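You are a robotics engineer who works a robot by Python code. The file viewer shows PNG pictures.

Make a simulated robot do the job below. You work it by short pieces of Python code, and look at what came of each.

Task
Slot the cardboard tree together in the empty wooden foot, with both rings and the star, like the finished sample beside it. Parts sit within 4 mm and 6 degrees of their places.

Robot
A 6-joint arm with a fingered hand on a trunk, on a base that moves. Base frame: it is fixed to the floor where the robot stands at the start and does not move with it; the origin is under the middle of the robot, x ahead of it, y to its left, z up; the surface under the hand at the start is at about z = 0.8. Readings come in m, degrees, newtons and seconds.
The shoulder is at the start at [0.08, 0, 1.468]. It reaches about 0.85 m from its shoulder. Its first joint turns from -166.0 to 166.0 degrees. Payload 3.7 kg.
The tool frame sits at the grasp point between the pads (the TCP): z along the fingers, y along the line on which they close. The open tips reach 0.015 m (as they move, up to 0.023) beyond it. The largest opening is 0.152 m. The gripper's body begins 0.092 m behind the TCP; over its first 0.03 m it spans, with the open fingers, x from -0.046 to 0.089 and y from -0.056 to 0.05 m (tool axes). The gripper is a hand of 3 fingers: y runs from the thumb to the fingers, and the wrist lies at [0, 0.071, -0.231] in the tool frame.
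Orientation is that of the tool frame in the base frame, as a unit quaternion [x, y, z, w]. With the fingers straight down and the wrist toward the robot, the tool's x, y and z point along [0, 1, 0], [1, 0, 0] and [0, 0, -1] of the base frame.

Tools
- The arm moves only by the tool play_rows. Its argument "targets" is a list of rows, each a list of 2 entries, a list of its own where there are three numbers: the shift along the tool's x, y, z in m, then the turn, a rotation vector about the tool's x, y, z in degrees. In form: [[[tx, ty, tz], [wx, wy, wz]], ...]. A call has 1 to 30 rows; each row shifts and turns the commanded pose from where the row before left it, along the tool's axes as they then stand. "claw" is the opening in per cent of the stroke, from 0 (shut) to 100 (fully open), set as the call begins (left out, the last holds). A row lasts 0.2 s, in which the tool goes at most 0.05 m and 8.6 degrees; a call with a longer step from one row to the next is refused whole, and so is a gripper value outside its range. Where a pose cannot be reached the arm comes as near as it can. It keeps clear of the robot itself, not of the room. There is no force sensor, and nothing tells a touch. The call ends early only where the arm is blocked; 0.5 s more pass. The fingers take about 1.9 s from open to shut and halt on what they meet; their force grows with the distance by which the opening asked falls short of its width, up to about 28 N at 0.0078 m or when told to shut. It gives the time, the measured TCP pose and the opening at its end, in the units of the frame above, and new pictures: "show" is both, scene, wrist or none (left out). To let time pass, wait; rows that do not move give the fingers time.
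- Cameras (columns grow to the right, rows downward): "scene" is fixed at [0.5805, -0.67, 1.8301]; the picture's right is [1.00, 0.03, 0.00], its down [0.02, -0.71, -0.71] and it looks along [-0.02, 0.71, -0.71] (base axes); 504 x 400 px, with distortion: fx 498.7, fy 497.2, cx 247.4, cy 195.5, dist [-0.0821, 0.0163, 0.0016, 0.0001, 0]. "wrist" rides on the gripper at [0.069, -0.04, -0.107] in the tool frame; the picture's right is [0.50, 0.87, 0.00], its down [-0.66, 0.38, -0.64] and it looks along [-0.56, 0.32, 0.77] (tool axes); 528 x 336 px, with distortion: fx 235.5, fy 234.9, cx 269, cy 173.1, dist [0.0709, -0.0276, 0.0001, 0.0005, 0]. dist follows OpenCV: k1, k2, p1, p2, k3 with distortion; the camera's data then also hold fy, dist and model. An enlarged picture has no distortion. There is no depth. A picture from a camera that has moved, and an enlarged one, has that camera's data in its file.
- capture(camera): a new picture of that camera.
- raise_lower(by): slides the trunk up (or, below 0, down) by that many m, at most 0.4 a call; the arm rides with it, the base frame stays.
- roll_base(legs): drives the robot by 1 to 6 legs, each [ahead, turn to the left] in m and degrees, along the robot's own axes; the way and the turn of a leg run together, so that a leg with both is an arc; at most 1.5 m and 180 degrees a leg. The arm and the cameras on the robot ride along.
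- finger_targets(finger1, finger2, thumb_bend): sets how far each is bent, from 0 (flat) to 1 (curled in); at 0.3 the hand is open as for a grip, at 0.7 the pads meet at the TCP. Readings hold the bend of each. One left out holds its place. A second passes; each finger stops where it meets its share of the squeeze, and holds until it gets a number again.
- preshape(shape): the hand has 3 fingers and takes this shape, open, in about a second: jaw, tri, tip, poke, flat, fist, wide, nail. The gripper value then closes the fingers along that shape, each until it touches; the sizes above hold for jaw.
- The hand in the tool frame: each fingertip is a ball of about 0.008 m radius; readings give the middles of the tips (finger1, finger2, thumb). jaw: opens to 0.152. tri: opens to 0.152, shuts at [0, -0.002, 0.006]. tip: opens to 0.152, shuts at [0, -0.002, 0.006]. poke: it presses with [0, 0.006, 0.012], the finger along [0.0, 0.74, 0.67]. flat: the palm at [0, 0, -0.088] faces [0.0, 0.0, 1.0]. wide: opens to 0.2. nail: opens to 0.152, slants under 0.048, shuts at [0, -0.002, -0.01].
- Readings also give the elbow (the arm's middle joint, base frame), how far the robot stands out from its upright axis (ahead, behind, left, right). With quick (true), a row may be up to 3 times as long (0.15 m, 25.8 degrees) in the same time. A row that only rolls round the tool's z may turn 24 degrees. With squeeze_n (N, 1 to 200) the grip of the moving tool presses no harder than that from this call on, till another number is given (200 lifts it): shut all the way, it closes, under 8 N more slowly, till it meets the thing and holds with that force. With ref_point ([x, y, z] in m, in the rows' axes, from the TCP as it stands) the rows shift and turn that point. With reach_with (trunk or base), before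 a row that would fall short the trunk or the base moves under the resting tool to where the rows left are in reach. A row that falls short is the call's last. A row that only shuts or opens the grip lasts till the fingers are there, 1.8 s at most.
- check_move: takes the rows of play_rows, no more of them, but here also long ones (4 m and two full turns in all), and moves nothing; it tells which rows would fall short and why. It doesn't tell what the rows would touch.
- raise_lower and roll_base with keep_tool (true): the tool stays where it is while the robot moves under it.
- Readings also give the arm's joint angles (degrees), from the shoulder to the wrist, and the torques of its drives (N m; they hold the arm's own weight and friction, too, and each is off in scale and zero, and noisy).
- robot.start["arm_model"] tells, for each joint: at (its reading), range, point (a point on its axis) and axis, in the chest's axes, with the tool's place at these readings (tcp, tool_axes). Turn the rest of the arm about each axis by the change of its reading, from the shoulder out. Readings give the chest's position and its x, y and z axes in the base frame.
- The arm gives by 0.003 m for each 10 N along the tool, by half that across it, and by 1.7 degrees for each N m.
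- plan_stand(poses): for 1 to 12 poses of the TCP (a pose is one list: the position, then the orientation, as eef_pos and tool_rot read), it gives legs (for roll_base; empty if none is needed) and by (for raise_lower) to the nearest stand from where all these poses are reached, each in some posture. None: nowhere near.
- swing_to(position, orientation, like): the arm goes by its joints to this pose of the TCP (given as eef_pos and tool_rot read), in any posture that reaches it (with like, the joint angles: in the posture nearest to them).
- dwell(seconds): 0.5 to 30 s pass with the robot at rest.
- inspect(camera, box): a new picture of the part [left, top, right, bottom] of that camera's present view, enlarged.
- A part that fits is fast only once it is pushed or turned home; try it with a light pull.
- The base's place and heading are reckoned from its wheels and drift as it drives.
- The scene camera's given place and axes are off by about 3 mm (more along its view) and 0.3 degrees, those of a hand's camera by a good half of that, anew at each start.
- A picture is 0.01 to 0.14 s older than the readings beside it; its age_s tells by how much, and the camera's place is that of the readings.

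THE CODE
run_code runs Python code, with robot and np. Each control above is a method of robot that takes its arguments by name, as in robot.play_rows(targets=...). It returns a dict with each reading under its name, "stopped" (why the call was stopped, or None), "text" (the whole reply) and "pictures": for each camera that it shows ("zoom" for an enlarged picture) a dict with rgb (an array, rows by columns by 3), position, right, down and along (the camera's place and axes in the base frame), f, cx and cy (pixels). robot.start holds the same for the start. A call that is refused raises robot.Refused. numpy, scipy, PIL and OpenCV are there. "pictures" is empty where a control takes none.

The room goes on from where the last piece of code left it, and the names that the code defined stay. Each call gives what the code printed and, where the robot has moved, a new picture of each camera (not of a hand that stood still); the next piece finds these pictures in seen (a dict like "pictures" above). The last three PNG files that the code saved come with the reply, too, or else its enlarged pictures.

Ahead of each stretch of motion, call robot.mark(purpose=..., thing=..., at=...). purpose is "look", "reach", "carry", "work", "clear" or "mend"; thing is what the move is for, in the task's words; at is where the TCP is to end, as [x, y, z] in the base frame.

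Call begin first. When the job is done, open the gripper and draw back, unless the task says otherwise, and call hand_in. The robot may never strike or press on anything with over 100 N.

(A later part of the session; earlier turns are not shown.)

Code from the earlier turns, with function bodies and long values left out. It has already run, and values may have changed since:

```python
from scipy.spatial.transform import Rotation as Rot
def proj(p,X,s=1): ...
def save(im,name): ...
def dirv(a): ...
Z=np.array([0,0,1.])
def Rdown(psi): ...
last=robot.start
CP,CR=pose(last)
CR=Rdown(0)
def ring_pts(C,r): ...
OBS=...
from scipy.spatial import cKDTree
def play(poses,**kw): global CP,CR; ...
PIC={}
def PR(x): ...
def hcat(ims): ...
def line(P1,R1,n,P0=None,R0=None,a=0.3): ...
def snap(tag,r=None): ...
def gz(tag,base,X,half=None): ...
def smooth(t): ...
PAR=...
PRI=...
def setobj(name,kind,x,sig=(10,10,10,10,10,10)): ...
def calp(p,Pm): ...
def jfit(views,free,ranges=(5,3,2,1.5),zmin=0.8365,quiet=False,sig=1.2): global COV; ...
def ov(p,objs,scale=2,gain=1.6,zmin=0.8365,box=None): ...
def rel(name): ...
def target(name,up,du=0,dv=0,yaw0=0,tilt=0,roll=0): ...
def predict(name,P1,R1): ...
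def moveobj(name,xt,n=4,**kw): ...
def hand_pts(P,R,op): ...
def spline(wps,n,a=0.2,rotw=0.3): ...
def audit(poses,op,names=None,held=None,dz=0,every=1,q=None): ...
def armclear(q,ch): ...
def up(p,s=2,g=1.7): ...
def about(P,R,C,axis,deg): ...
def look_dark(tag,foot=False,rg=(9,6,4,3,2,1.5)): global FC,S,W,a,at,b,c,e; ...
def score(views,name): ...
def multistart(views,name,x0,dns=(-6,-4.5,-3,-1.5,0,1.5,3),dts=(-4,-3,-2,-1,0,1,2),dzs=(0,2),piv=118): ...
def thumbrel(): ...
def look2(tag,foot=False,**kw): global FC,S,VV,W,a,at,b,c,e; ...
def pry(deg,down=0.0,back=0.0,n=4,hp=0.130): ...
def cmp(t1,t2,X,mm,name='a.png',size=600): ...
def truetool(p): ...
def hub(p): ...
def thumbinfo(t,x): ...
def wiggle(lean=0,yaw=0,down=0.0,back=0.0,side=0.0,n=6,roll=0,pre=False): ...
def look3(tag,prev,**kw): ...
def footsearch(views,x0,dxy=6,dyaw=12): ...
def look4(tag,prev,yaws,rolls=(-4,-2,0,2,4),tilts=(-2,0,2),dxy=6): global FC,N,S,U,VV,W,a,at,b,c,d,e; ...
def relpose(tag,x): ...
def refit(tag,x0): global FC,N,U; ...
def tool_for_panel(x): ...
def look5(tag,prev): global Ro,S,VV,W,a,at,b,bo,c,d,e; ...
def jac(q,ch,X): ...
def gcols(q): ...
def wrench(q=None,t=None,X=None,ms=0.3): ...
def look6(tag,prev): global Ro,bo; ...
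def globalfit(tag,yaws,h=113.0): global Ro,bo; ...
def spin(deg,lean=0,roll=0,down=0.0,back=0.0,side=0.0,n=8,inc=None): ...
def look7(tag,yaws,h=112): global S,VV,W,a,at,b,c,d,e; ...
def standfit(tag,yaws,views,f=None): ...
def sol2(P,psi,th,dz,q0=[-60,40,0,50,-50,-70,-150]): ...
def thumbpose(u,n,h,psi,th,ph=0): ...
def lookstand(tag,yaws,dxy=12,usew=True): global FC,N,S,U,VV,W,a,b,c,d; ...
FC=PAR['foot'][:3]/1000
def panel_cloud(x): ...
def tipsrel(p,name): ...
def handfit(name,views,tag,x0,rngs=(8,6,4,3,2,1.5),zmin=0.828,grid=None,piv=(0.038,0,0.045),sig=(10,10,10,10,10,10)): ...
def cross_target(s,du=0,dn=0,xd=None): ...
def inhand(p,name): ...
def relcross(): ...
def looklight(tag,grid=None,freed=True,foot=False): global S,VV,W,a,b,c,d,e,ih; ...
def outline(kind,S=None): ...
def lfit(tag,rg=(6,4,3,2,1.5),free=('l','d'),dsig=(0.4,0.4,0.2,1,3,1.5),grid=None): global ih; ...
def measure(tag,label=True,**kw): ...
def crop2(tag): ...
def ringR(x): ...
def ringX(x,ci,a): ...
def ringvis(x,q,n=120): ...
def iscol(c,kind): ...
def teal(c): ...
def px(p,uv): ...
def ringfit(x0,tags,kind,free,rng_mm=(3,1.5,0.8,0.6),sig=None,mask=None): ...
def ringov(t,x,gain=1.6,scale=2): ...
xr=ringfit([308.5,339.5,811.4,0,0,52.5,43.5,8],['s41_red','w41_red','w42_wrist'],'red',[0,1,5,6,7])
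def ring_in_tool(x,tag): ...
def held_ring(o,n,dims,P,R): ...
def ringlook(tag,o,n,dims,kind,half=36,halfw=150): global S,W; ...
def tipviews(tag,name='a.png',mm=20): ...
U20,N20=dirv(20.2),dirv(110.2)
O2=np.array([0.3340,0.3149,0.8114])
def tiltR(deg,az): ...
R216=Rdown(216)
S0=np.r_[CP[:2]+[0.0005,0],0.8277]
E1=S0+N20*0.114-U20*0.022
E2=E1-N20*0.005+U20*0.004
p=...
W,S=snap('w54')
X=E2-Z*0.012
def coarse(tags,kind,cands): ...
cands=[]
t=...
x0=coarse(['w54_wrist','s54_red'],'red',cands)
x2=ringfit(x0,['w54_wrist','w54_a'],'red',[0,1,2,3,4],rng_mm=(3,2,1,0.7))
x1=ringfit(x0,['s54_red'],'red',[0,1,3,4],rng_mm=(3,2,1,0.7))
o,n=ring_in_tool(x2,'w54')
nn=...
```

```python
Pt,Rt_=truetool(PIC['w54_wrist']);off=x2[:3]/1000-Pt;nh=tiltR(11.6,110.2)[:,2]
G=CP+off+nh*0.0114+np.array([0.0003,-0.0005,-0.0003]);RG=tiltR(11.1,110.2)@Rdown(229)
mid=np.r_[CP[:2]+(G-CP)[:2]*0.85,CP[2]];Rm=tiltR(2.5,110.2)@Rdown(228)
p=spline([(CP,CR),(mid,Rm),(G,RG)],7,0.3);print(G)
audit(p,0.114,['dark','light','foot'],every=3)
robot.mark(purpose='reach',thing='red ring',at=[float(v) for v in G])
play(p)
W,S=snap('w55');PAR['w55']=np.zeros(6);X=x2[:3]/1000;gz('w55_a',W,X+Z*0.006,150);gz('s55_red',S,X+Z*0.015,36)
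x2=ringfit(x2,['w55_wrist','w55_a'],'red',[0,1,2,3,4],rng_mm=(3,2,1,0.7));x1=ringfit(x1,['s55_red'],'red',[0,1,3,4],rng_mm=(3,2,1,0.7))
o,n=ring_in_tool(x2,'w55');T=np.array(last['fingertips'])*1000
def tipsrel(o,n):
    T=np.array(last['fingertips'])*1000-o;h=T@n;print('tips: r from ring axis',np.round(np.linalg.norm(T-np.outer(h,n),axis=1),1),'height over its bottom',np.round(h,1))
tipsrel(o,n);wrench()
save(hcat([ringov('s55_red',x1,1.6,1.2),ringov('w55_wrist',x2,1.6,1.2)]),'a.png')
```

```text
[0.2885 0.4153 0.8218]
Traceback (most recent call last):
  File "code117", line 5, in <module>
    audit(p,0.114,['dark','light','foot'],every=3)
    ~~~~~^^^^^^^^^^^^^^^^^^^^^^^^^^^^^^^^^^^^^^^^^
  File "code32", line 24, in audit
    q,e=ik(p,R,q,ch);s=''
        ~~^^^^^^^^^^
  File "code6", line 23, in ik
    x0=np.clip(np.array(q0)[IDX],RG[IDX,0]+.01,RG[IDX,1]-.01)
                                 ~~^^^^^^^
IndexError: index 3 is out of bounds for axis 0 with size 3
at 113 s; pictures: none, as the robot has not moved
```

```python
Rgr=RG.copy();RG=np.array(robot.start['arm_model']['range'])
audit(p,0.114,['dark','light','foot'],every=3)
robot.mark(purpose='reach',thing='red ring',at=[float(v) for v in G])
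play(p)
W,S=snap('w55');PAR['w55']=np.zeros(6);X=x2[:3]/1000;gz('w55_a',W,X+Z*0.006,150);gz('s55_red',S,X+Z*0.015,36)
x2=ringfit(x2,['w55_wrist','w55_a'],'red',[0,1,2,3,4],rng_mm=(3,2,1,0.7));x1=ringfit(x1,['s55_red'],'red',[0,1,3,4],rng_mm=(3,2,1,0.7))
o,n=ring_in_tool(x2,'w55')
def tipsrel(o,n):
    T=np.array(last['fingertips'])*1000-o;h=T@n;print('tips: r from ring axis',np.round(np.linalg.norm(T-np.outer(h,n),axis=1),1),'height over its bottom',np.round(h,1))
tipsrel(o,n);wrench()
save(hcat([ringov('s55_red',x1,1.6,1.2),ringov('w55_wrist',x2,1.6,1.2)]),'a.png')
```

```text
0 [0.281 0.414 0.828] {'dark': 78, 'foot': 90, 'light': 59, 'wall': 299, 'mat': -2}  [ -67   17   88  -14  -67 -159] 
3 [0.288 0.415 0.826] {'dark': 87, 'foot': 83, 'light': 64, 'wall': 291, 'mat': -7}  [ -68   20   82  -17  -69 -161] 
6 [0.289 0.415 0.822] {'dark': 88, 'foot': 83, 'light': 71, 'wall': 290, 'mat': -14}  [ -70   23   77  -21  -71 -161] 
max step 0.005303930817032609 2.445681855391603
stopped None t 114.5 pos [0.2897 0.4158 0.8236] err mm [1.2 0.5 1.8] rot err [ 0.04 -0.01 -0.06] w 0.112 q [-69.8, 23.3, 0.0, 77.0, -20.2, -70.6, -160.9] chest [0.0003, 0.0001, 1.3436]
red [290.92 413.13 810.16 -11.25  -4.18  52.51  43.51   8.12] [(264, 0.33), (250, 0.19)]
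red [289.58 411.66 809.94 -10.82  -3.97  52.51  43.51   8.12] [(239, 0.16)]
ring bottom centre in tool [-1.29  0.84 11.85] tilt deg [-0.99 -0.43] | world offset [ -0.76  -1.92 -11.77]
tips: r from ring axis [65.5 63.5 66.6] height over its bottom [4.5 6.8 5.9]
hand pushes: U -0.1 N -0.4 Z 0.1 | moments U -0.02 N -0.03 Z -0.05
at 114 s; pictures: scene, wrist, a.png
```

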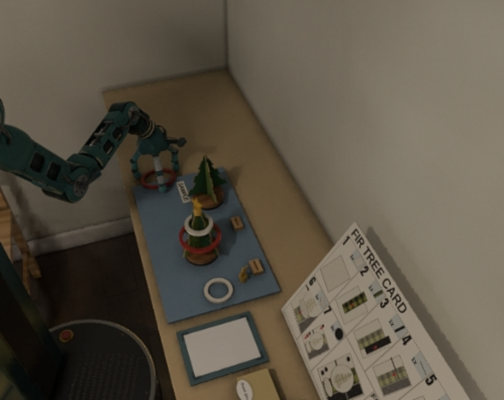

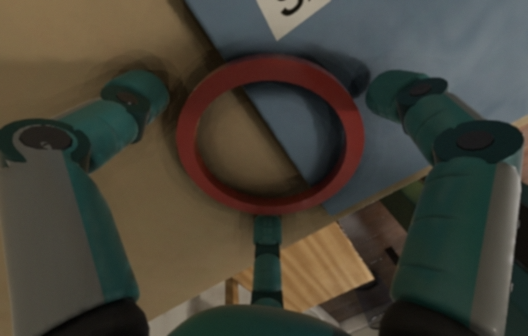

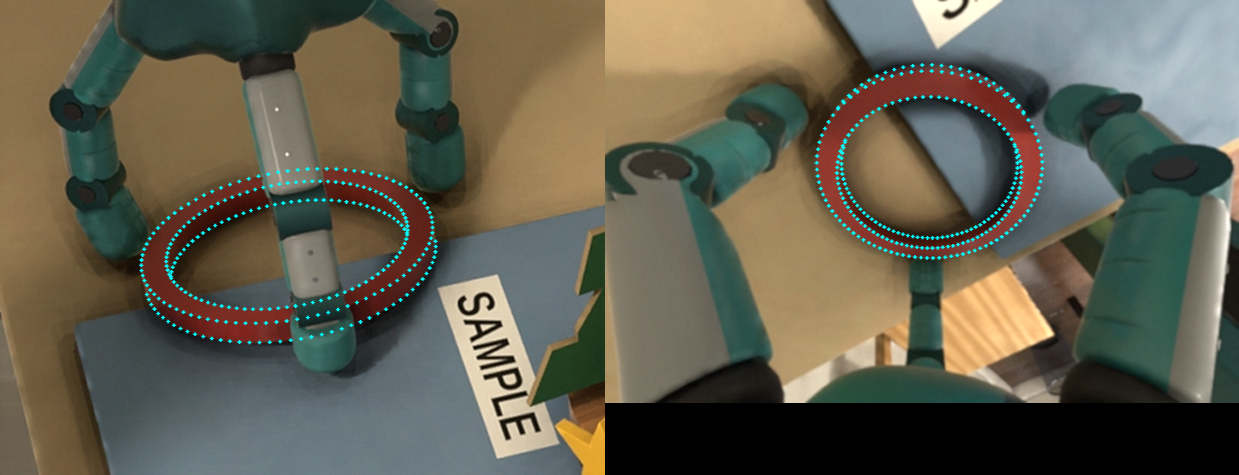

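```python
G=CP+np.array([-0.0004,-0.0012,-0.0016])
robot.mark(purpose='reach',thing='red ring',at=[float(v) for v in G])
play([(G,CR)]*6,claw=62,squeeze_n=5)
W,S=snap('w56');PAR['w56']=np.zeros(6);X=x2[:3]/1000;gz('w56_a',W,X+Z*0.006,150);gz('s56_red',S,X+Z*0.015,36)
x2=ringfit(x2,['w56_wrist','w56_a'],'red',[0,1,2,3,4],rng_mm=(4,3,2,1,0.7));x1=ringfit(x2-np.r_[1.3,1.3,0,0,0,0,0,0],['s56_red'],'red',[0,1,3,4],rng_mm=(3,2,1,0.7))
o_r,n_r=ring_in_tool(x2,'w56');tipsrel(o_r,n_r);wrench();print(last['fingertips'])
save(hcat([ringov('s56_red',x1,1.6,1.2),ringov('w56_wrist',x2,1.6,1.2)]),'a.png');tipviews('w56','b.png')
```

```text
stopped None t 116.0 pos [0.2893 0.414  0.821 ] err mm [ 1.2 -0.1  0.8] rot err [0.09 0.47 0.05] w 0.1004 q [-69.7, 23.1, 0.0, 77.0, -19.8, -70.4, -160.9] chest [-0.0001, -0.0, 1.3435]
red [289.96 413.72 809.45 -10.81  -4.1   52.51  43.51   8.12] [(255, 0.32), (234, 0.22)]
red [289.34 413.72 809.45 -10.51  -3.82  52.51  43.51   8.12] [(229, 0.14)]
ring bottom centre in tool [-2.42 -1.38 10.51] tilt deg [-0.95  0.03] | world offset [ -0.29   0.72 -10.84]
tips: r from ring axis [58.7 58.8 57. ] height over its bottom [4.2 5.5 4.7]
hand pushes: U 1.8 N -1.0 Z -3.6 | moments U -0.08 N -0.11 Z 0.09
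[[0.0483, 0.0281, 0.0055], [-0.0523, 0.0298, 0.0059], [0.0003, -0.0583, 0.0057]]
at 116 s; pictures: scene, wrist, a.png, b.png
```

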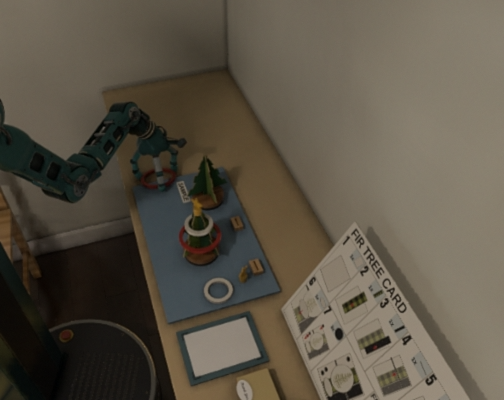

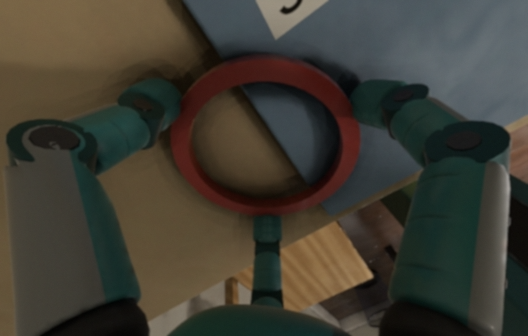

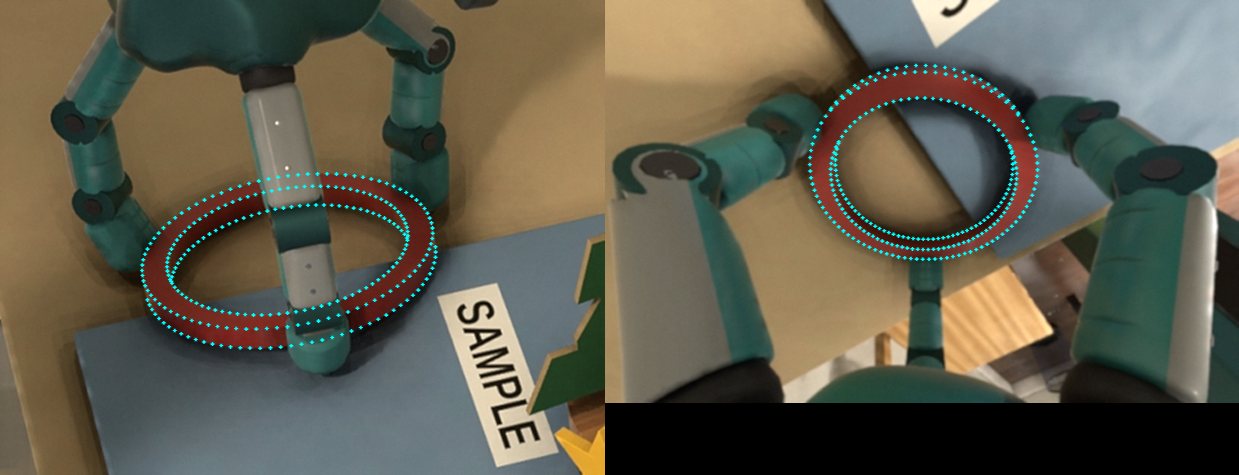

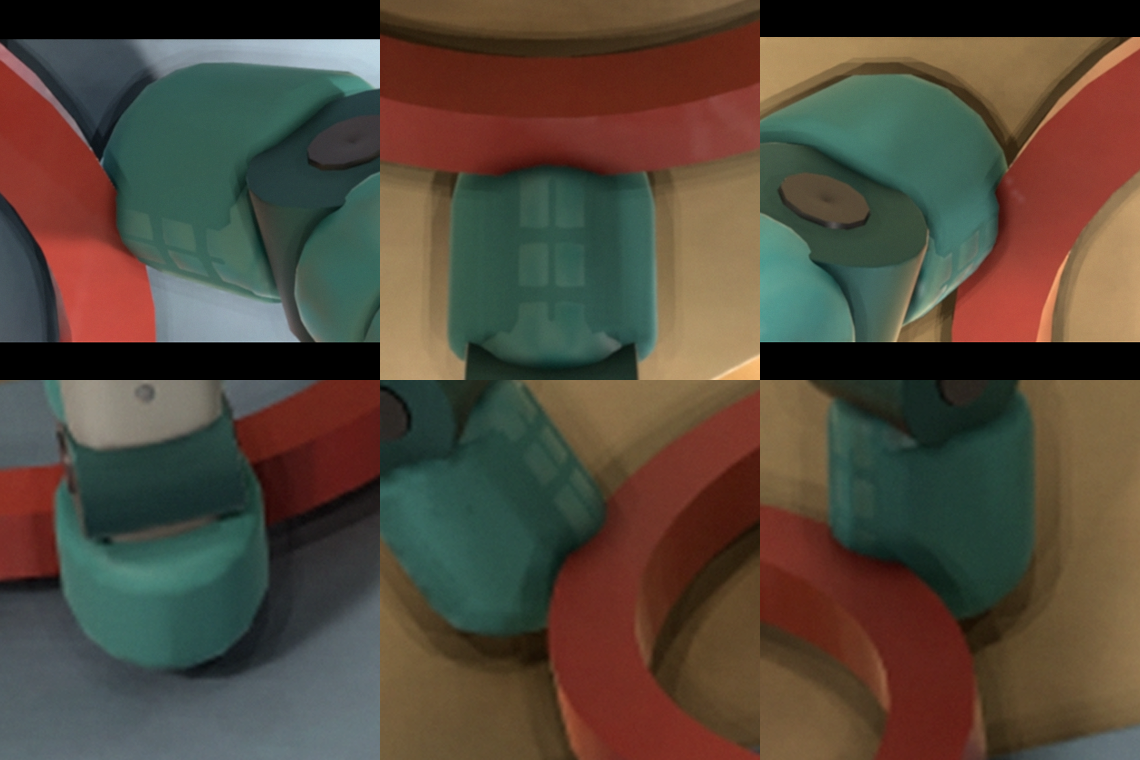

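```python
robot.mark(purpose='carry',thing='red ring',at=[0.4456,0.33,1.003])
L1=CP+nh*0.012;L2=CP+np.array([0.002,-0.002,0.026])
play(spline([(CP,CR),(L1,tiltR(9,110.2)@Rdown(229)),(L2,tiltR(3,110.2)@Rdown(227))],7,0.35))
o2,n2,xw,xs=ringlook('w57',o_r,n_r,xr[5:],'red');print(last['fingertips']);wrench();tipsrel(o2,n2)
tipviews('w57','b.png')
```

```text
stopped None t 117.8 pos [0.2915 0.412  0.8465] err mm [ 1.4 -0.1  0.3] rot err [0.11 0.13 0.14] w 0.0999 q [-66.8, 19.0, 0.0, 88.9, -14.8, -72.1, -161.3] chest [0.0005, 0.0004, 1.3435]
red [292.58 412.88 836.11  -3.39  -1.66  52.51  43.51   8.12] [(277, 0.36), (249, 0.22)]
red [291.76 411.31 836.11  -3.27  -1.43  52.51  43.51   8.12] [(216, 0.19)]
ring bottom centre in tool [-2.17 -1.39 10.57] tilt deg [-0.88  0.01] | world offset [ -0.46   1.97 -10.69]
tips from ring centre [58.5 59.  57. ] [5.5 5.9 5.7]
[[0.0483, 0.0281, 0.0055], [-0.0523, 0.0298, 0.0059], [0.0003, -0.0583, 0.0057]]
hand pushes: U 0.4 N -0.3 Z 0.1 | moments U 0.10 N -0.02 Z 0.07
tips: r from ring axis [58.5 59.  57. ] height over its bottom [4.3 5.4 4.8]
at 118 s; pictures: scene, wrist, a.png, b.png
```

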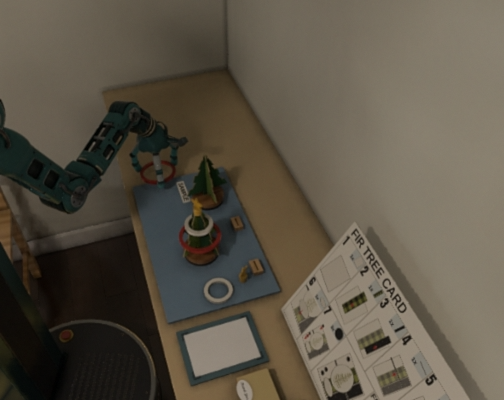

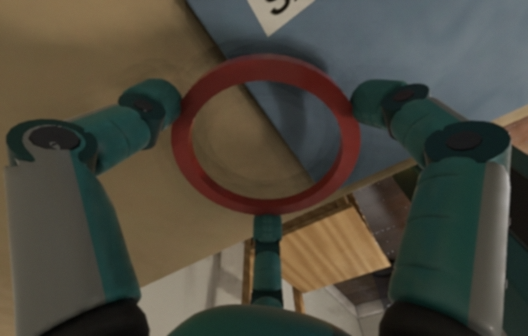

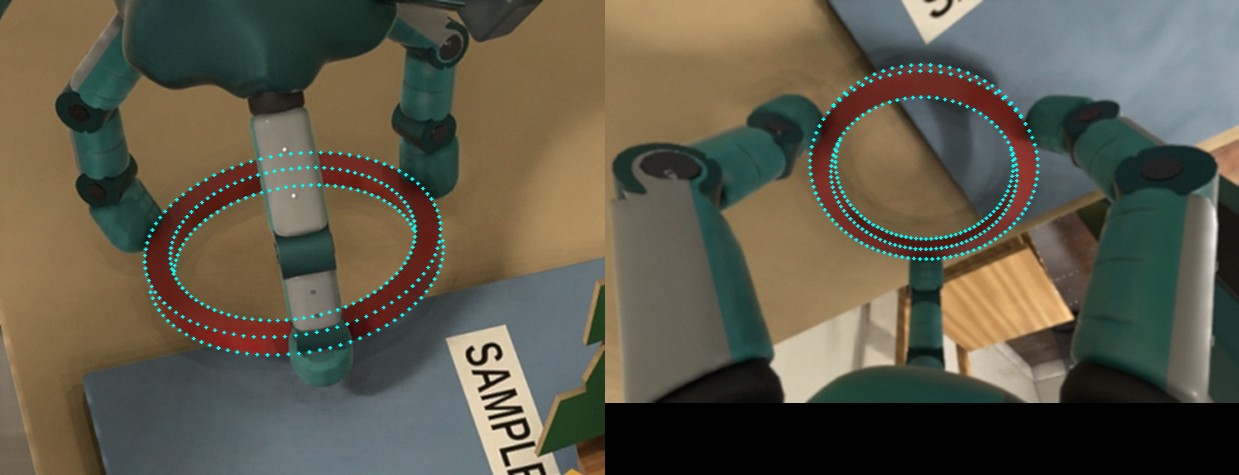

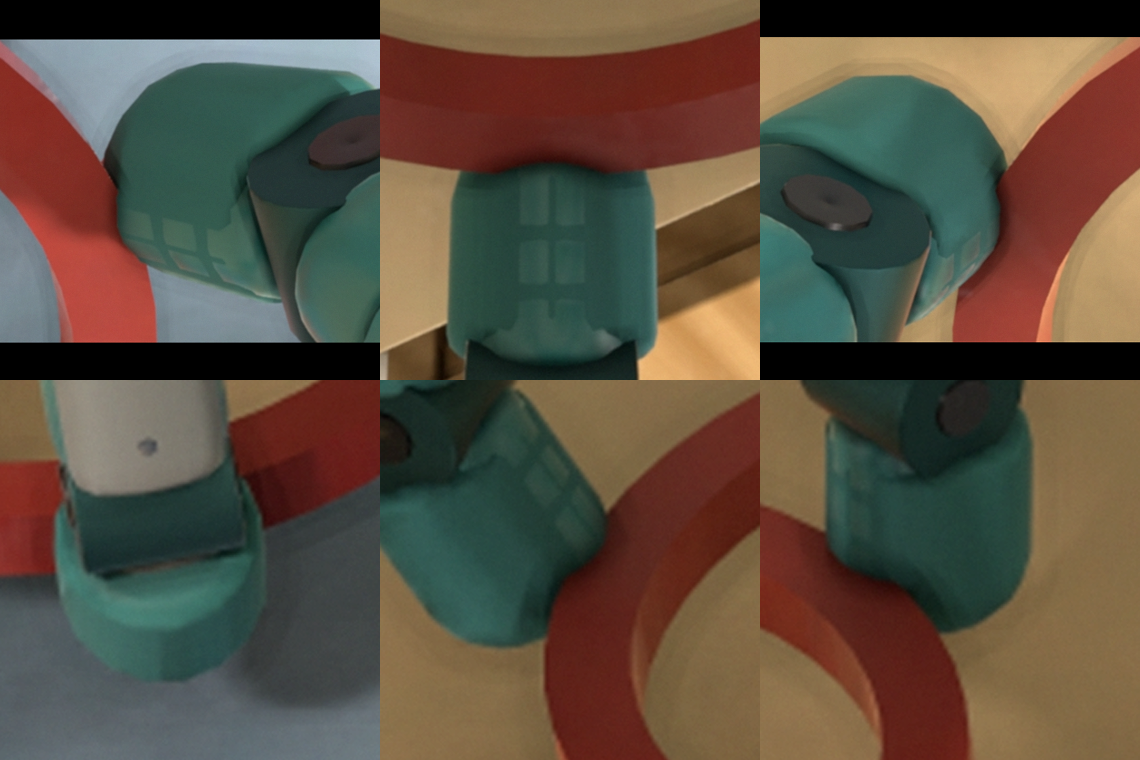

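```python
o_r,n_r=o2,n2
def treefit(views,ranges=(6,4,3,2,1.5),extra=[]):
    for k,kind in (('d','dark'),('l','light')): setobj(k,kind,PAR[k],(0.5,0.5,0.12,1,1.2,1.2))
    jfit(views,['d','l']+extra,ranges=ranges);relcross();rel('d');rel('l')
def axis_at(h):
    Bd,Rd=PR(PAR['d']);Bl,Rl=PR(PAR['l']);return (Bd+Rd[:,2]*h+Bl+Rl[:,2]*h)/2
zt=gz('s57_t',S,FC+Z*0.065,38)
treefit([(zt,['d','l','foot'])])
print([np.round(axis_at(h)*1000,2) for h in (0,0.052,0.096,0.154)])
OBS['dark']=panel_cloud(PAR['d']);OBS['light']=panel_cloud(PAR['l'])
def level(psi,n):
    R=Rdown(psi);v=R@n;return Rot.from_rotvec(np.cross(v,Z)).as_matrix()@R
RL=level(192,n_r);BI=np.array([0.0012,0.0003,0.0003])
TOP=np.r_[axis_at(0.09)[:2],0.976+0.013]-RL@o_r/1000-BI
held=np.vstack([ring_pts([0,0,-z],r) for z in (0,0.008) for r in (0.0435,0.048,0.0525)])+o_r/1000
wp=[(CP,CR),(np.array([0.318,0.398,0.935]),Rdown(216)),(np.array([0.372,0.369,TOP[2]+0.002]),level(203,n_r)),(TOP,RL)]
p=spline(wp,16,0.25);q=audit(p,0.1,['dark','light','sample'],held=held)
audit(line(TOP-Z*0.11,RL,6,TOP,RL),0.1,['dark','light'],held=held,q=q)
save(ov(zt,['d','l','foot'],1.5),'a.png')
```

```text
[(0, 'd', 678, 0.25), (0, 'l', 407, 0.29), (0, 'foot', 138, 0.56)]
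d [445.82 329.99 821.98  28.96  -0.01   0.02] +- [0.08 0.17 0.12 0.1  0.08 0.05]
l [445.74 329.71 821.93 118.58   0.12  -0.09] +- [0.12 0.4  0.12 0.12 0.08 0.22]
light bottom in dark frame u -0.21 n -0.20 s -0.06 | axis slope deg u 0.10 n -0.10 | yaw -0.38 | at dark top [ 0.07 -0.46] at slot root [-0.07 -0.33]
d along31 0.38 along121 -0.37 up -13.38 | yaw -0.62 tilt -0.01 roll 0.02
l along31 0.17 along121 -0.56 up -13.43 | yaw 89.00 tilt 0.12 roll -0.09
[array([445.78, 329.85, 821.95]), array([445.85, 329.85, 873.95]), array([445.92, 329.85, 917.95]), array([446.  , 329.85, 975.95])]
0 [0.291 0.412 0.849] {'sample': 189, 'dark': 77, 'light': 66, 'wall': 291, 'mat': 18} {'sample': 211, 'dark': 101, 'light': 79} [ -67   19   89  -15  -73 -161] 
1 [0.292 0.411 0.858] {'sample': 188, 'dark': 75, 'light': 65, 'wall': 291, 'mat': 27} {'sample': 209, 'dark': 99, 'light': 77} [ -67   19   91  -15  -74 -160] 
2 [0.295 0.41  0.873] {'sample': 187, 'dark': 71, 'light': 66, 'wall': 289, 'mat': 42} {'sample': 207, 'dark': 96, 'light': 74} [ -66   20   94  -15  -77 -160] 
3 [0.301 0.407 0.893] {'sample': 184, 'dark': 68, 'light': 65, 'wall': 287, 'mat': 62} {'sample': 203, 'dark': 92, 'light': 72} [ -65   20   97  -16  -81 -159] 
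4 [0.309 0.403 0.914] {'sample': 182, 'dark': 68, 'light': 66, 'wall': 284, 'mat': 84} {'sample': 198, 'dark': 88, 'light': 71} [ -64   21  100  -16  -85 -159] 
5 [0.317 0.398 0.933] {'sample': 181, 'dark': 73, 'light': 72, 'wall': 280, 'mat': 103} {'sample': 193, 'dark': 80, 'light': 67} [ -63   23  102  -17  -88 -158] 
6 [0.327 0.393 0.953] {'sample': 179, 'dark': 82, 'light': 81, 'wall': 276, 'mat': 123} {'sample': 190, 'dark': 74, 'light': 63} [ -62   25  104  -18  -92 -158] 
7 [0.339 0.387 0.974] {'sample': 178, 'dark': 83, 'light': 78, 'wall': 268, 'mat': 144} {'sample': 188, 'dark': 63, 'light': 57} [ -60   27  106  -19  -96 -158] 
8 [0.353 0.38  0.991] {'sample': 171, 'dark': 77, 'light': 69, 'wall': 257, 'mat': 161} {'sample': 184, 'dark': 51, 'light': 49} [ -59   29  107  -19  -99 -157] 
9 [0.368 0.371 1.001] {'sample': 160, 'dark': 62, 'light': 57, 'wall': 245, 'mat': 170} {'sample': 175, 'dark': 37, 'light': 36} [ -57   30  106  -20 -100 -157] 
10 [0.384 0.362 1.001] {'sample': 147, 'dark': 46, 'light': 43, 'wall': 233, 'mat': 171} {'sample': 163, 'dark': 21, 'light': 20} [ -54   31  106  -21 -100 -156] 
11 [0.402 0.352 1.001] {'sample': 133, 'dark': 32, 'light': 33, 'wall': 219, 'mat': 170} {'sample': 150, 'dark': 15, 'light': 15} [ -52   31  104  -21 -100 -156] 
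12 [0.42  0.341 1.001] {'sample': 119, 'dark': 30, 'light': 34, 'wall': 207, 'mat': 170} {'sample': 137, 'dark': 18, 'light': 17} [ -50   32  103  -21  -99 -155] 
13 [0.433 0.334 1.   ] {'sample': 109, 'dark': 35, 'light': 40, 'wall': 197, 'mat': 169} {'sample': 128, 'dark': 29, 'light': 28} [ -48   32  102  -21  -99 -155] 
14 [0.441 0.329 0.999] {'sample': 103, 'dark': 41, 'light': 45, 'wall': 191, 'mat': 169} {'sample': 123, 'dark': 37, 'light': 36} [ -47   32  101  -21  -98 -155] 
15 [0.444 0.327 0.999] {'sample': 101, 'dark': 43, 'light': 46, 'wall': 189, 'mat': 169} {'sample': 121, 'dark': 39, 'light': 39} [ -46   33  101  -21  -98 -155] 
max step 0.025056853191800548 3.2095324730427337
0 [0.444 0.327 0.992] {'dark': 41, 'light': 44, 'wall': 189, 'mat': 161} {'dark': 37, 'light': 37} [ -46   32  100  -21  -97 -155] 
1 [0.444 0.327 0.97 ] {'dark': 32, 'light': 34, 'wall': 189, 'mat': 140} {'dark': 27, 'light': 27} [ -46   30   99  -21  -93 -153] 
2 [0.444 0.327 0.944] {'dark': 26, 'light': 27, 'wall': 189, 'mat': 114} {'dark': 21, 'light': 21} [ -46   28   96  -21  -89 -152] 
3 [0.444 0.327 0.918] {'dark': 15, 'light': 16, 'wall': 189, 'mat': 88} {'dark': 6, 'light': 7} [ -46   26   93  -21  -84 -150] 
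4 [0.444 0.327 0.896] {'dark': 10, 'light': 10, 'wall': 189, 'mat': 66} {'dark': 3, 'light': 4} [ -46   25   90  -21  -81 -148] 
5 [0.444 0.327 0.889] {'dark': 2, 'light': 2, 'wall': 189, 'mat': 59} {'dark': 3, 'light': 2} [ -46   24   89  -21  -79 -148] 
max step 0.026052631578947452 0.0
at 118 s; pictures: a.png
```

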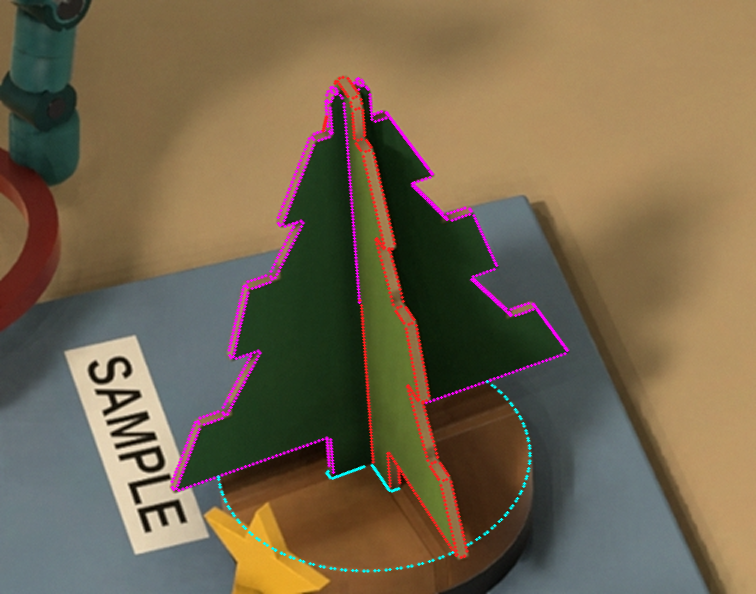

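```python
D1=TOP-Z*0.080
wp=[(CP,CR),(np.array([0.318,0.398,0.935]),Rdown(216)),(np.array([0.372,0.369,TOP[2]+0.003]),level(203,n_r)),(TOP+np.array([-0.018,0.010,0.001]),level(194,n_r)),(TOP-Z*0.022,RL),(D1,RL)]
p=spline(wp,22,0.22);q=audit(p,0.1,['dark','light'],held=held,every=2)
ok=min(min(cKDTree(OBS[k]).query(held@R_.T+P_)[0].min() for k in('dark','light')) for P_,R_ in spline(wp,80,0.22));print(ok)
assert ok>0.006
robot.mark(purpose='carry',thing='red ring',at=[float(v) for v in D1])
play(p)
o2,n2,xw,xs=ringlook('w58',o_r,n_r,xr[5:],'red');tipsrel(o2,n2);wrench()
```

```text
0 [0.29  0.412 0.848] {'dark': 77, 'light': 66, 'wall': 291, 'mat': 17} {'dark': 101, 'light': 79} [ -67   19   89  -15  -72 -161] 
2 [0.294 0.41  0.865] {'dark': 73, 'light': 65, 'wall': 290, 'mat': 34} {'dark': 98, 'light': 75} [ -67   19   92  -15  -75 -160] 
4 [0.302 0.406 0.896] {'dark': 67, 'light': 65, 'wall': 287, 'mat': 66} {'dark': 91, 'light': 72} [ -65   20   97  -16  -81 -159] 
6 [0.316 0.399 0.931] {'dark': 72, 'light': 71, 'wall': 281, 'mat': 101} {'dark': 81, 'light': 68} [ -63   23  102  -17  -88 -158] 
8 [0.334 0.39  0.965] {'dark': 84, 'light': 79, 'wall': 272, 'mat': 135} {'dark': 68, 'light': 61} [ -61   26  105  -18  -94 -158] 
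10 [0.356 0.378 0.995] {'dark': 74, 'light': 67, 'wall': 254, 'mat': 165} {'dark': 48, 'light': 46} [ -58   29  107  -20  -99 -158] 
12 [0.383 0.362 1.002] {'dark': 46, 'light': 43, 'wall': 233, 'mat': 172} {'dark': 23, 'light': 21} [ -55   31  106  -21 -100 -156] 
14 [0.416 0.343 1.001] {'dark': 29, 'light': 32, 'wall': 209, 'mat': 170} {'dark': 17, 'light': 16} [ -50   32  104  -21  -99 -155] 
16 [0.444 0.327 0.978] {'dark': 36, 'light': 38, 'wall': 189, 'mat': 148} {'dark': 31, 'light': 31} [ -46   31   99  -21  -95 -154] 
18 [0.444 0.327 0.943] {'dark': 25, 'light': 26, 'wall': 189, 'mat': 113} {'dark': 20, 'light': 20} [ -46   28   96  -21  -89 -151] 
20 [0.444 0.327 0.922] {'dark': 15, 'light': 16, 'wall': 189, 'mat': 91} {'dark': 6, 'light': 7} [ -46   26   94  -21  -85 -150] 
21 [0.444 0.327 0.919] {'dark': 15, 'light': 16, 'wall': 189, 'mat': 89} {'dark': 6, 'light': 7} [ -46   26   93  -21  -85 -150] 
max step 0.023759385409331178 2.9043609008117857
0.0063426154362063
stopped None t 122.7 pos [0.4443 0.326  0.9198] err mm [ 0.5 -1.   0.6] rot err [-0.12 -0.2   0.18] w 0.1002 q [-46.3, 26.2, 0.0, 93.0, -20.8, -84.5, -150.1] chest [0.0004, 0.0003, 1.3436]
red [445.75 327.53 907.58  -0.43  -0.46  52.51  43.51   8.12] [(230, 0.31), (203, 0.25)]
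red [445.68 328.09 907.58  -0.28  -0.28  52.51  43.51   8.12] [(157, 0.15)]
ring bottom centre in tool [-2.02 -1.37 10.86] tilt deg [-1.3   0.26] | world offset [  0.89   2.41 -10.82]
tips from ring centre [58.3 59.2 57. ] [5.5 5.9 5.7]
tips: r from ring axis [58.4 59.  57. ] height over its bottom [4.3 6.2 4.8]
hand pushes: U -0.6 N -0.6 Z 1.0 | moments U 0.14 N -0.03 Z 0.13
at 123 s; pictures: scene, wrist, a.png
```

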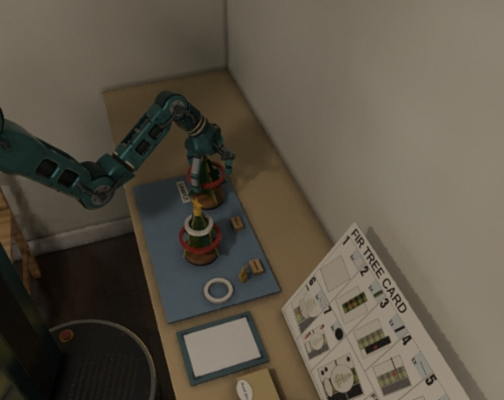

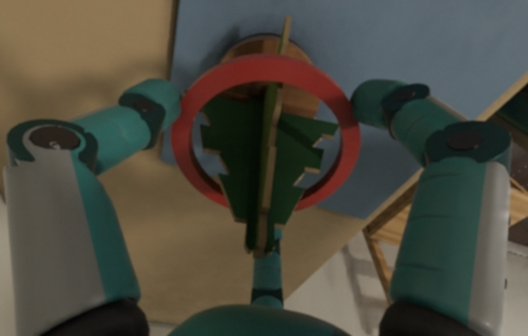

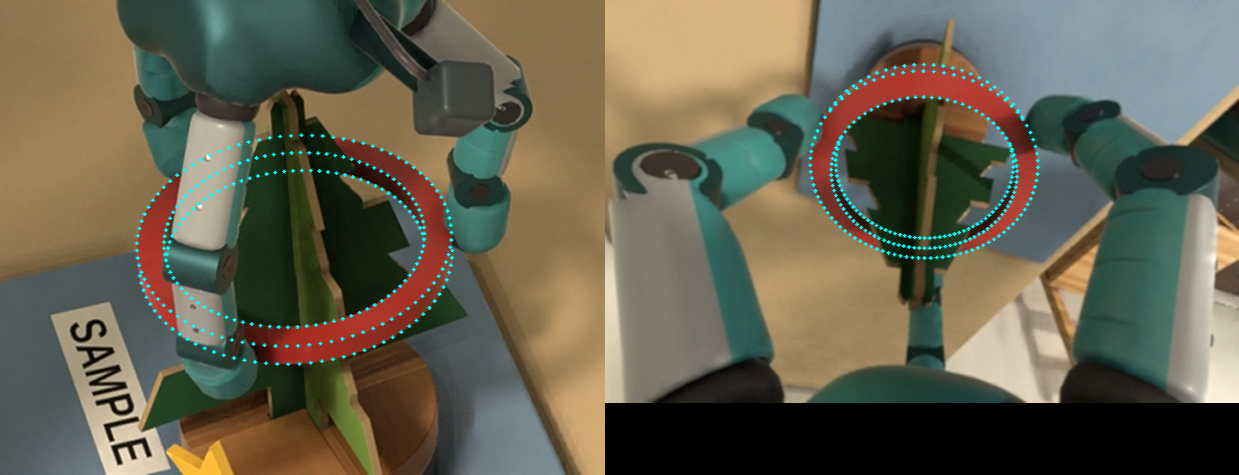

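```python
def wristreg(tag,views):
    PAR[tag]=np.zeros(6);PRI[tag]=(np.zeros(6),np.array([1.5,1.5,1.5,.25,.25,.25]))
    jfit(views,[],ranges=(8,6,4,3,2,1.5))
wristreg('w58',[(PIC['w58_ra'],['d','l','foot']),(PIC['w58_wrist'],['d','l'])])
xw=ringfit(held_ring(o2,n2,xr[5:],*truetool(W)),['w58_wrist','w58_ra'],'red',[0,1,2,3,4],rng_mm=(2,1,0.7))
xs=ringfit(xw,['w58_rs'],'red',[0,1,3,4],rng_mm=(2,1,0.7))
print('axis',axis_at(0.07)*1000,'true tool',truetool(W)[0]*1000,'CP',CP*1000)
save(hcat([ov(PIC['w58_ra'],['d','l','foot'],1.6),ov(PIC['w58_rs'],['d','l','foot'],1.4)]),'a.png')
```

```text
[(0, 'd', 584, 0.47), (0, 'l', 246, 0.35), (0, 'foot', 38, 0.61), (1, 'd', 566, 0.34), (1, 'l', 315, 0.35)]
w58 [-0.63  0.15 -0.26 -0.07  0.21  0.2 ] +- [0.11 0.21 0.19 0.08 0.05 0.05]
red [445.73 327.62 907.97  -0.57  -0.19  52.51  43.51   8.12] [(230, 0.31), (203, 0.25)]
red [445.74 327.67 907.97  -0.32  -0.28  52.51  43.51   8.12] [(155, 0.14)]
axis [445.8784 329.8509 891.9547] true tool [444.8887 325.2356 918.8061] CP [443.8383 326.9835 919.2346]
at 123 s; pictures: a.png
```

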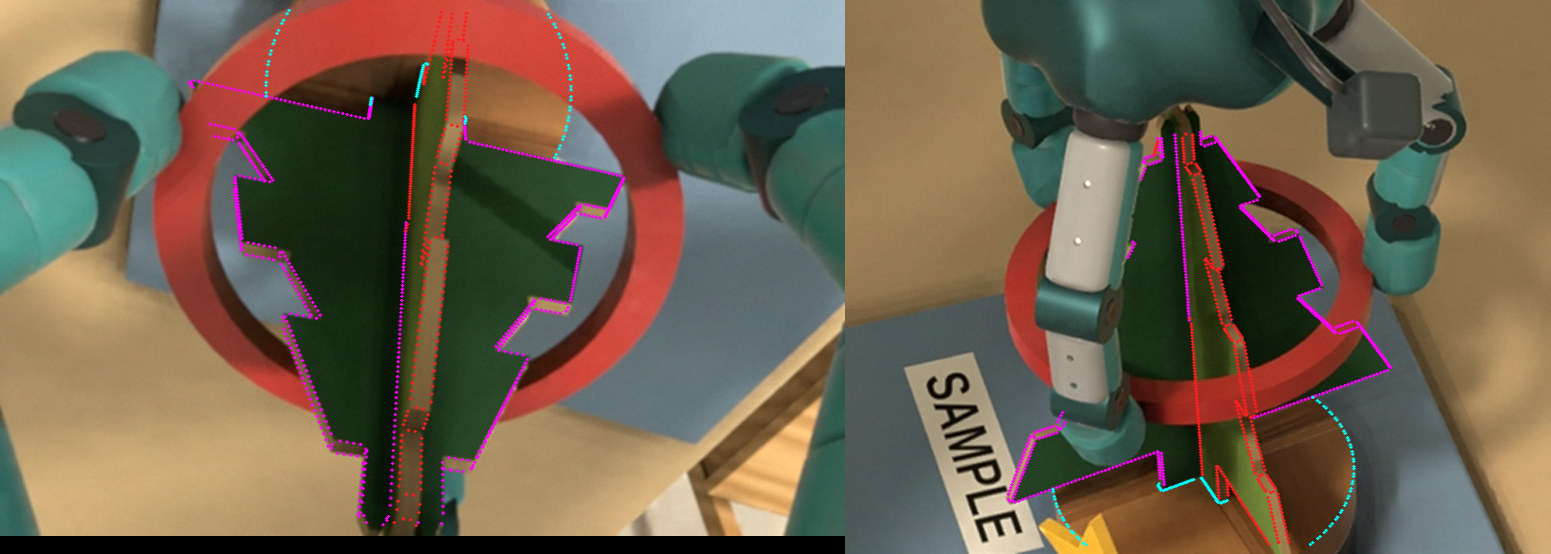

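```python
c=np.array([0.0001,0.0021,0]);D2=CP+c-Z*0.029
p=[(CP+c*0.7-Z*0.002,CR),(CP+c-Z*0.006,CR)]+line(D2,CR,5,CP+c-Z*0.006,CR,a=0.25)
robot.mark(purpose='carry',thing='red ring',at=[float(v) for v in D2])
play(p)
o2,n2,xw,xs=ringlook('w59',o2,n2,xr[5:],'red');tipsrel(o2,n2);wrench()
wristreg('w59',[(PIC['w59_ra'],['d','l','foot']),(PIC['w59_wrist'],['d','l'])])
xw=ringfit(held_ring(o2,n2,xr[5:],*truetool(W)),['w59_wrist','w59_ra'],'red',[0,1,2,3,4],rng_mm=(2,1,0.7))
print('axis',axis_at(0.055)*1000,'true tool',truetool(W)[0]*1000,'CP',CP*1000)
save(hcat([ov(PIC['w59_ra'],['d','l','foot'],1.6),ov(PIC['w59_rs'],['d','l','foot'],1.4)]),'b.png')
```

```text
stopped None t 124.6 pos [0.4454 0.33   0.8896] err mm [ 1.5  0.9 -0.6] rot err [-0.12 -0.2   0.02] w 0.1 q [-46.4, 25.0, 0.0, 88.5, -21.2, -79.2, -147.8] chest [0.0005, 0.0003, 1.3436]
red [447.2  331.25 878.5   -0.19  -0.28  52.51  43.51   8.12] [(161, 0.36), (130, 0.26)]
red [446.42 329.79 878.5   -0.3   -0.23  52.51  43.51   8.12] [(147, 0.17)]
ring bottom centre in tool [-2.13 -1.18 11.05] tilt deg [-1.04  0.15] | world offset [  0.7    2.48 -11.02]
tips from ring centre [58.3 59.  57.2] [5.5 5.9 5.7]
tips: r from ring axis [58.4 58.9 57.2] height over its bottom [4.7 6.1 5.2]
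hand pushes: U -0.7 N -0.1 Z 0.7 | moments U 0.01 N -0.12 Z 0.03
[(0, 'd', 382, 0.34), (0, 'l', 230, 0.31), (0, 'foot', 46, 0.39), (1, 'd', 449, 0.38), (1, 'l', 308, 0.34)]
w59 [ 0.87 -0.97 -0.44 -0.16  0.37  0.06] +- [0.09 0.2  0.12 0.08 0.05 0.04]
red [446.32 329.54 878.41  -0.29   0.07  52.51  43.51   8.12] [(165, 0.34), (133, 0.27)]
axis [445.8571 329.8502 876.9547] true tool [445.6939 327.0789 889.442 ] CP [443.9383 329.0835 890.2346]
at 125 s; pictures: scene, wrist, a.png, b.png
```

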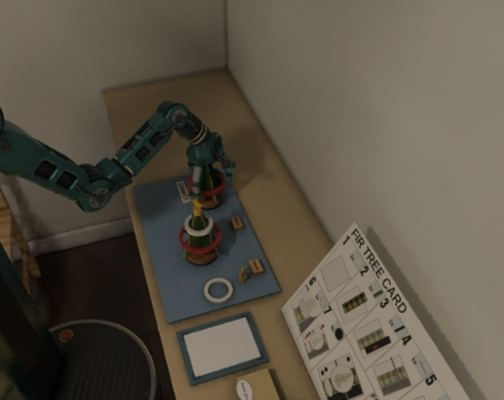

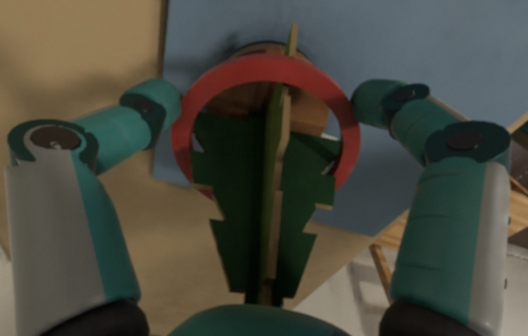

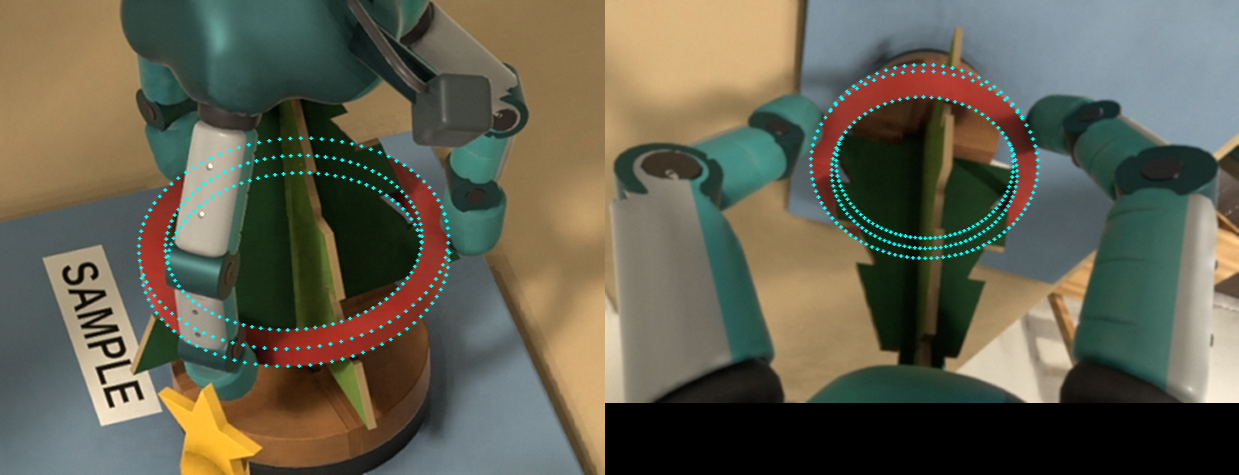

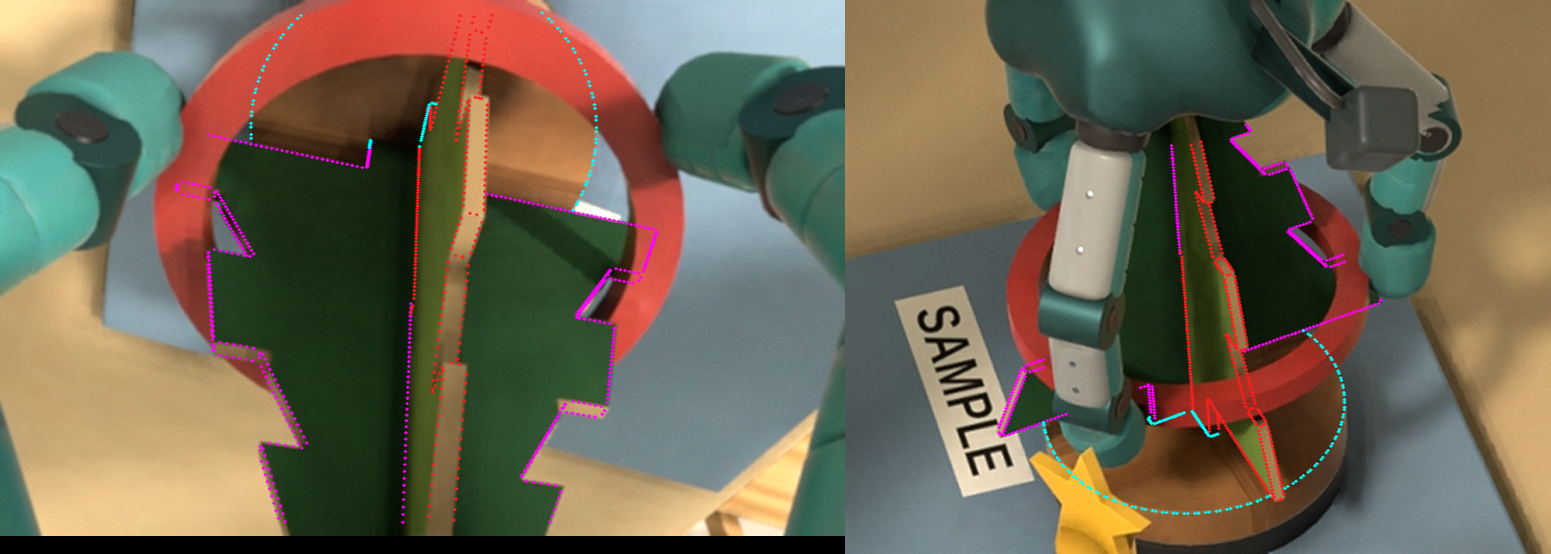

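```python
robot.mark(purpose='clear',thing='red ring',at=[float(v) for v in CP])
play([(CP.copy(),CR.copy())],claw=74,squeeze_n=200)
W,S=snap('w60');PAR['w60']=PAR['w59'].copy();X=axis_at(0.056);gz('w60_rs',S,X+Z*0.005,36);gz('w60_ra',W,X,150)
wristreg('w60',[(PIC['w60_ra'],['d','l','foot']),(PIC['w60_wrist'],['d','l'])])
xw=ringfit([445.9,329.85,874.5,0,0,*xr[5:]],['w60_wrist','w60_ra'],'red',[0,1,2,3,4],rng_mm=(3,2,1,0.7))
xs=ringfit(xw,['w60_rs'],'red',[0,1,3,4],rng_mm=(2,1,0.7))
o,n=ring_in_tool(xw,'w60');tipsrel(o,n)
save(hcat([ringov('w60_rs',xs,1.6,1.2),ringov('w60_wrist',xw,1.6,1.2)]),'a.png')
```

```text
stopped None t 125.7 pos [0.4454 0.33   0.8899] err mm [ 1.5  0.9 -0.3] rot err [-0.05 -0.11  0.02] w 0.1092 q [-46.4, 25.0, 0.0, 88.6, -21.2, -79.2, -147.8] chest [0.0004, 0.0003, 1.3436]
[(0, 'd', 375, 0.34), (0, 'l', 232, 0.31), (0, 'foot', 47, 0.52), (1, 'd', 437, 0.45), (1, 'l', 304, 0.33)]
w60 [ 0.91 -0.76 -0.43 -0.1   0.33  0.04] +- [0.09 0.19 0.12 0.08 0.05 0.04]
red [445.93 329.82 873.29  -0.11   0.05  52.51  43.51   8.12] [(169, 0.31), (150, 0.24)]
red [446.11 330.15 873.29   0.17   0.07  52.51  43.51   8.12] [(145, 0.19)]
ring bottom centre in tool [-2.3  -0.92 16.44] tilt deg [-0.87  0.11] | world offset [  0.32   2.65 -16.41]
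tips: r from ring axis [66.5 62.3 63.1] height over its bottom [ 9.4 10.9 10.4]
at 126 s; pictures: scene, wrist, a.png
```

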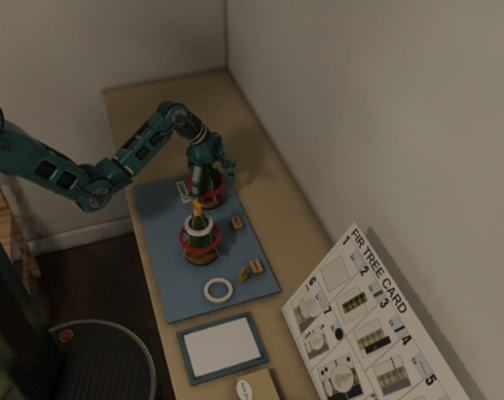

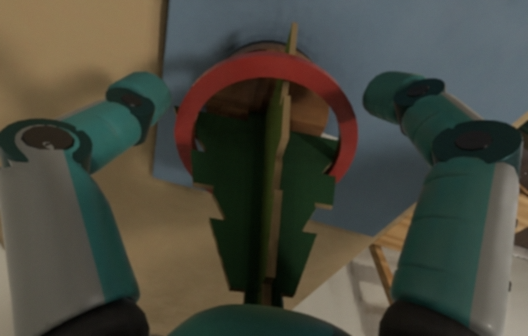

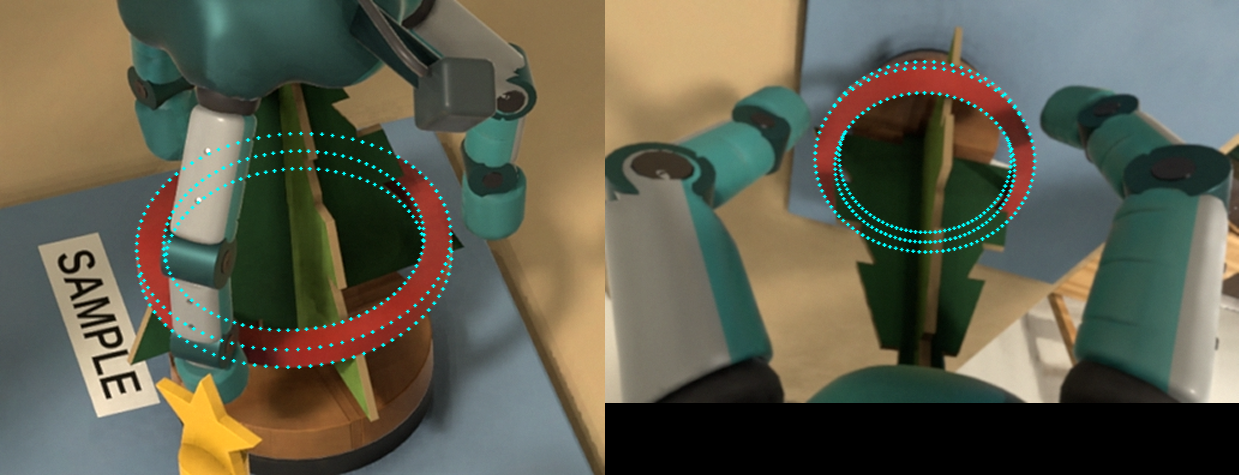

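```python
XR=xw.copy()
Ow=np.array([0.495,0.017,0.8114])
zw=gz('s60_white',S,Ow+Z*0.004,22)
xwh=ringfit([495,17,811.4,0,0,34.66,25.4,8.0],['s60_white'],'white',[0,1,5,6,7],rng_mm=(3,2,1,0.7))
Ow=np.r_[xwh[:2]/1000,0.8114]
z1=gz('s60_tray1',S,Ow+U20*0.05-N20*0.07-Z*0.005,21);z2=gz('s60_tray2',S,Ow+U20*0.05-N20*0.20-Z*0.005,21)
z3=gz('s60_board',S,Ow+U20*0.25-N20*0.18,126)
save(np.vstack([hcat([up(z1,1.4,1.6),up(z2,1.4,1.6)]),hcat([up(z3,1.4,1.4),up(zw,1.4,1.5)])]),'a.png')
```

```text
white [495.36  15.1  811.4    0.     0.    34.64  25.49   7.98] [(345, 0.17)]
at 126 s; pictures: a.png
```

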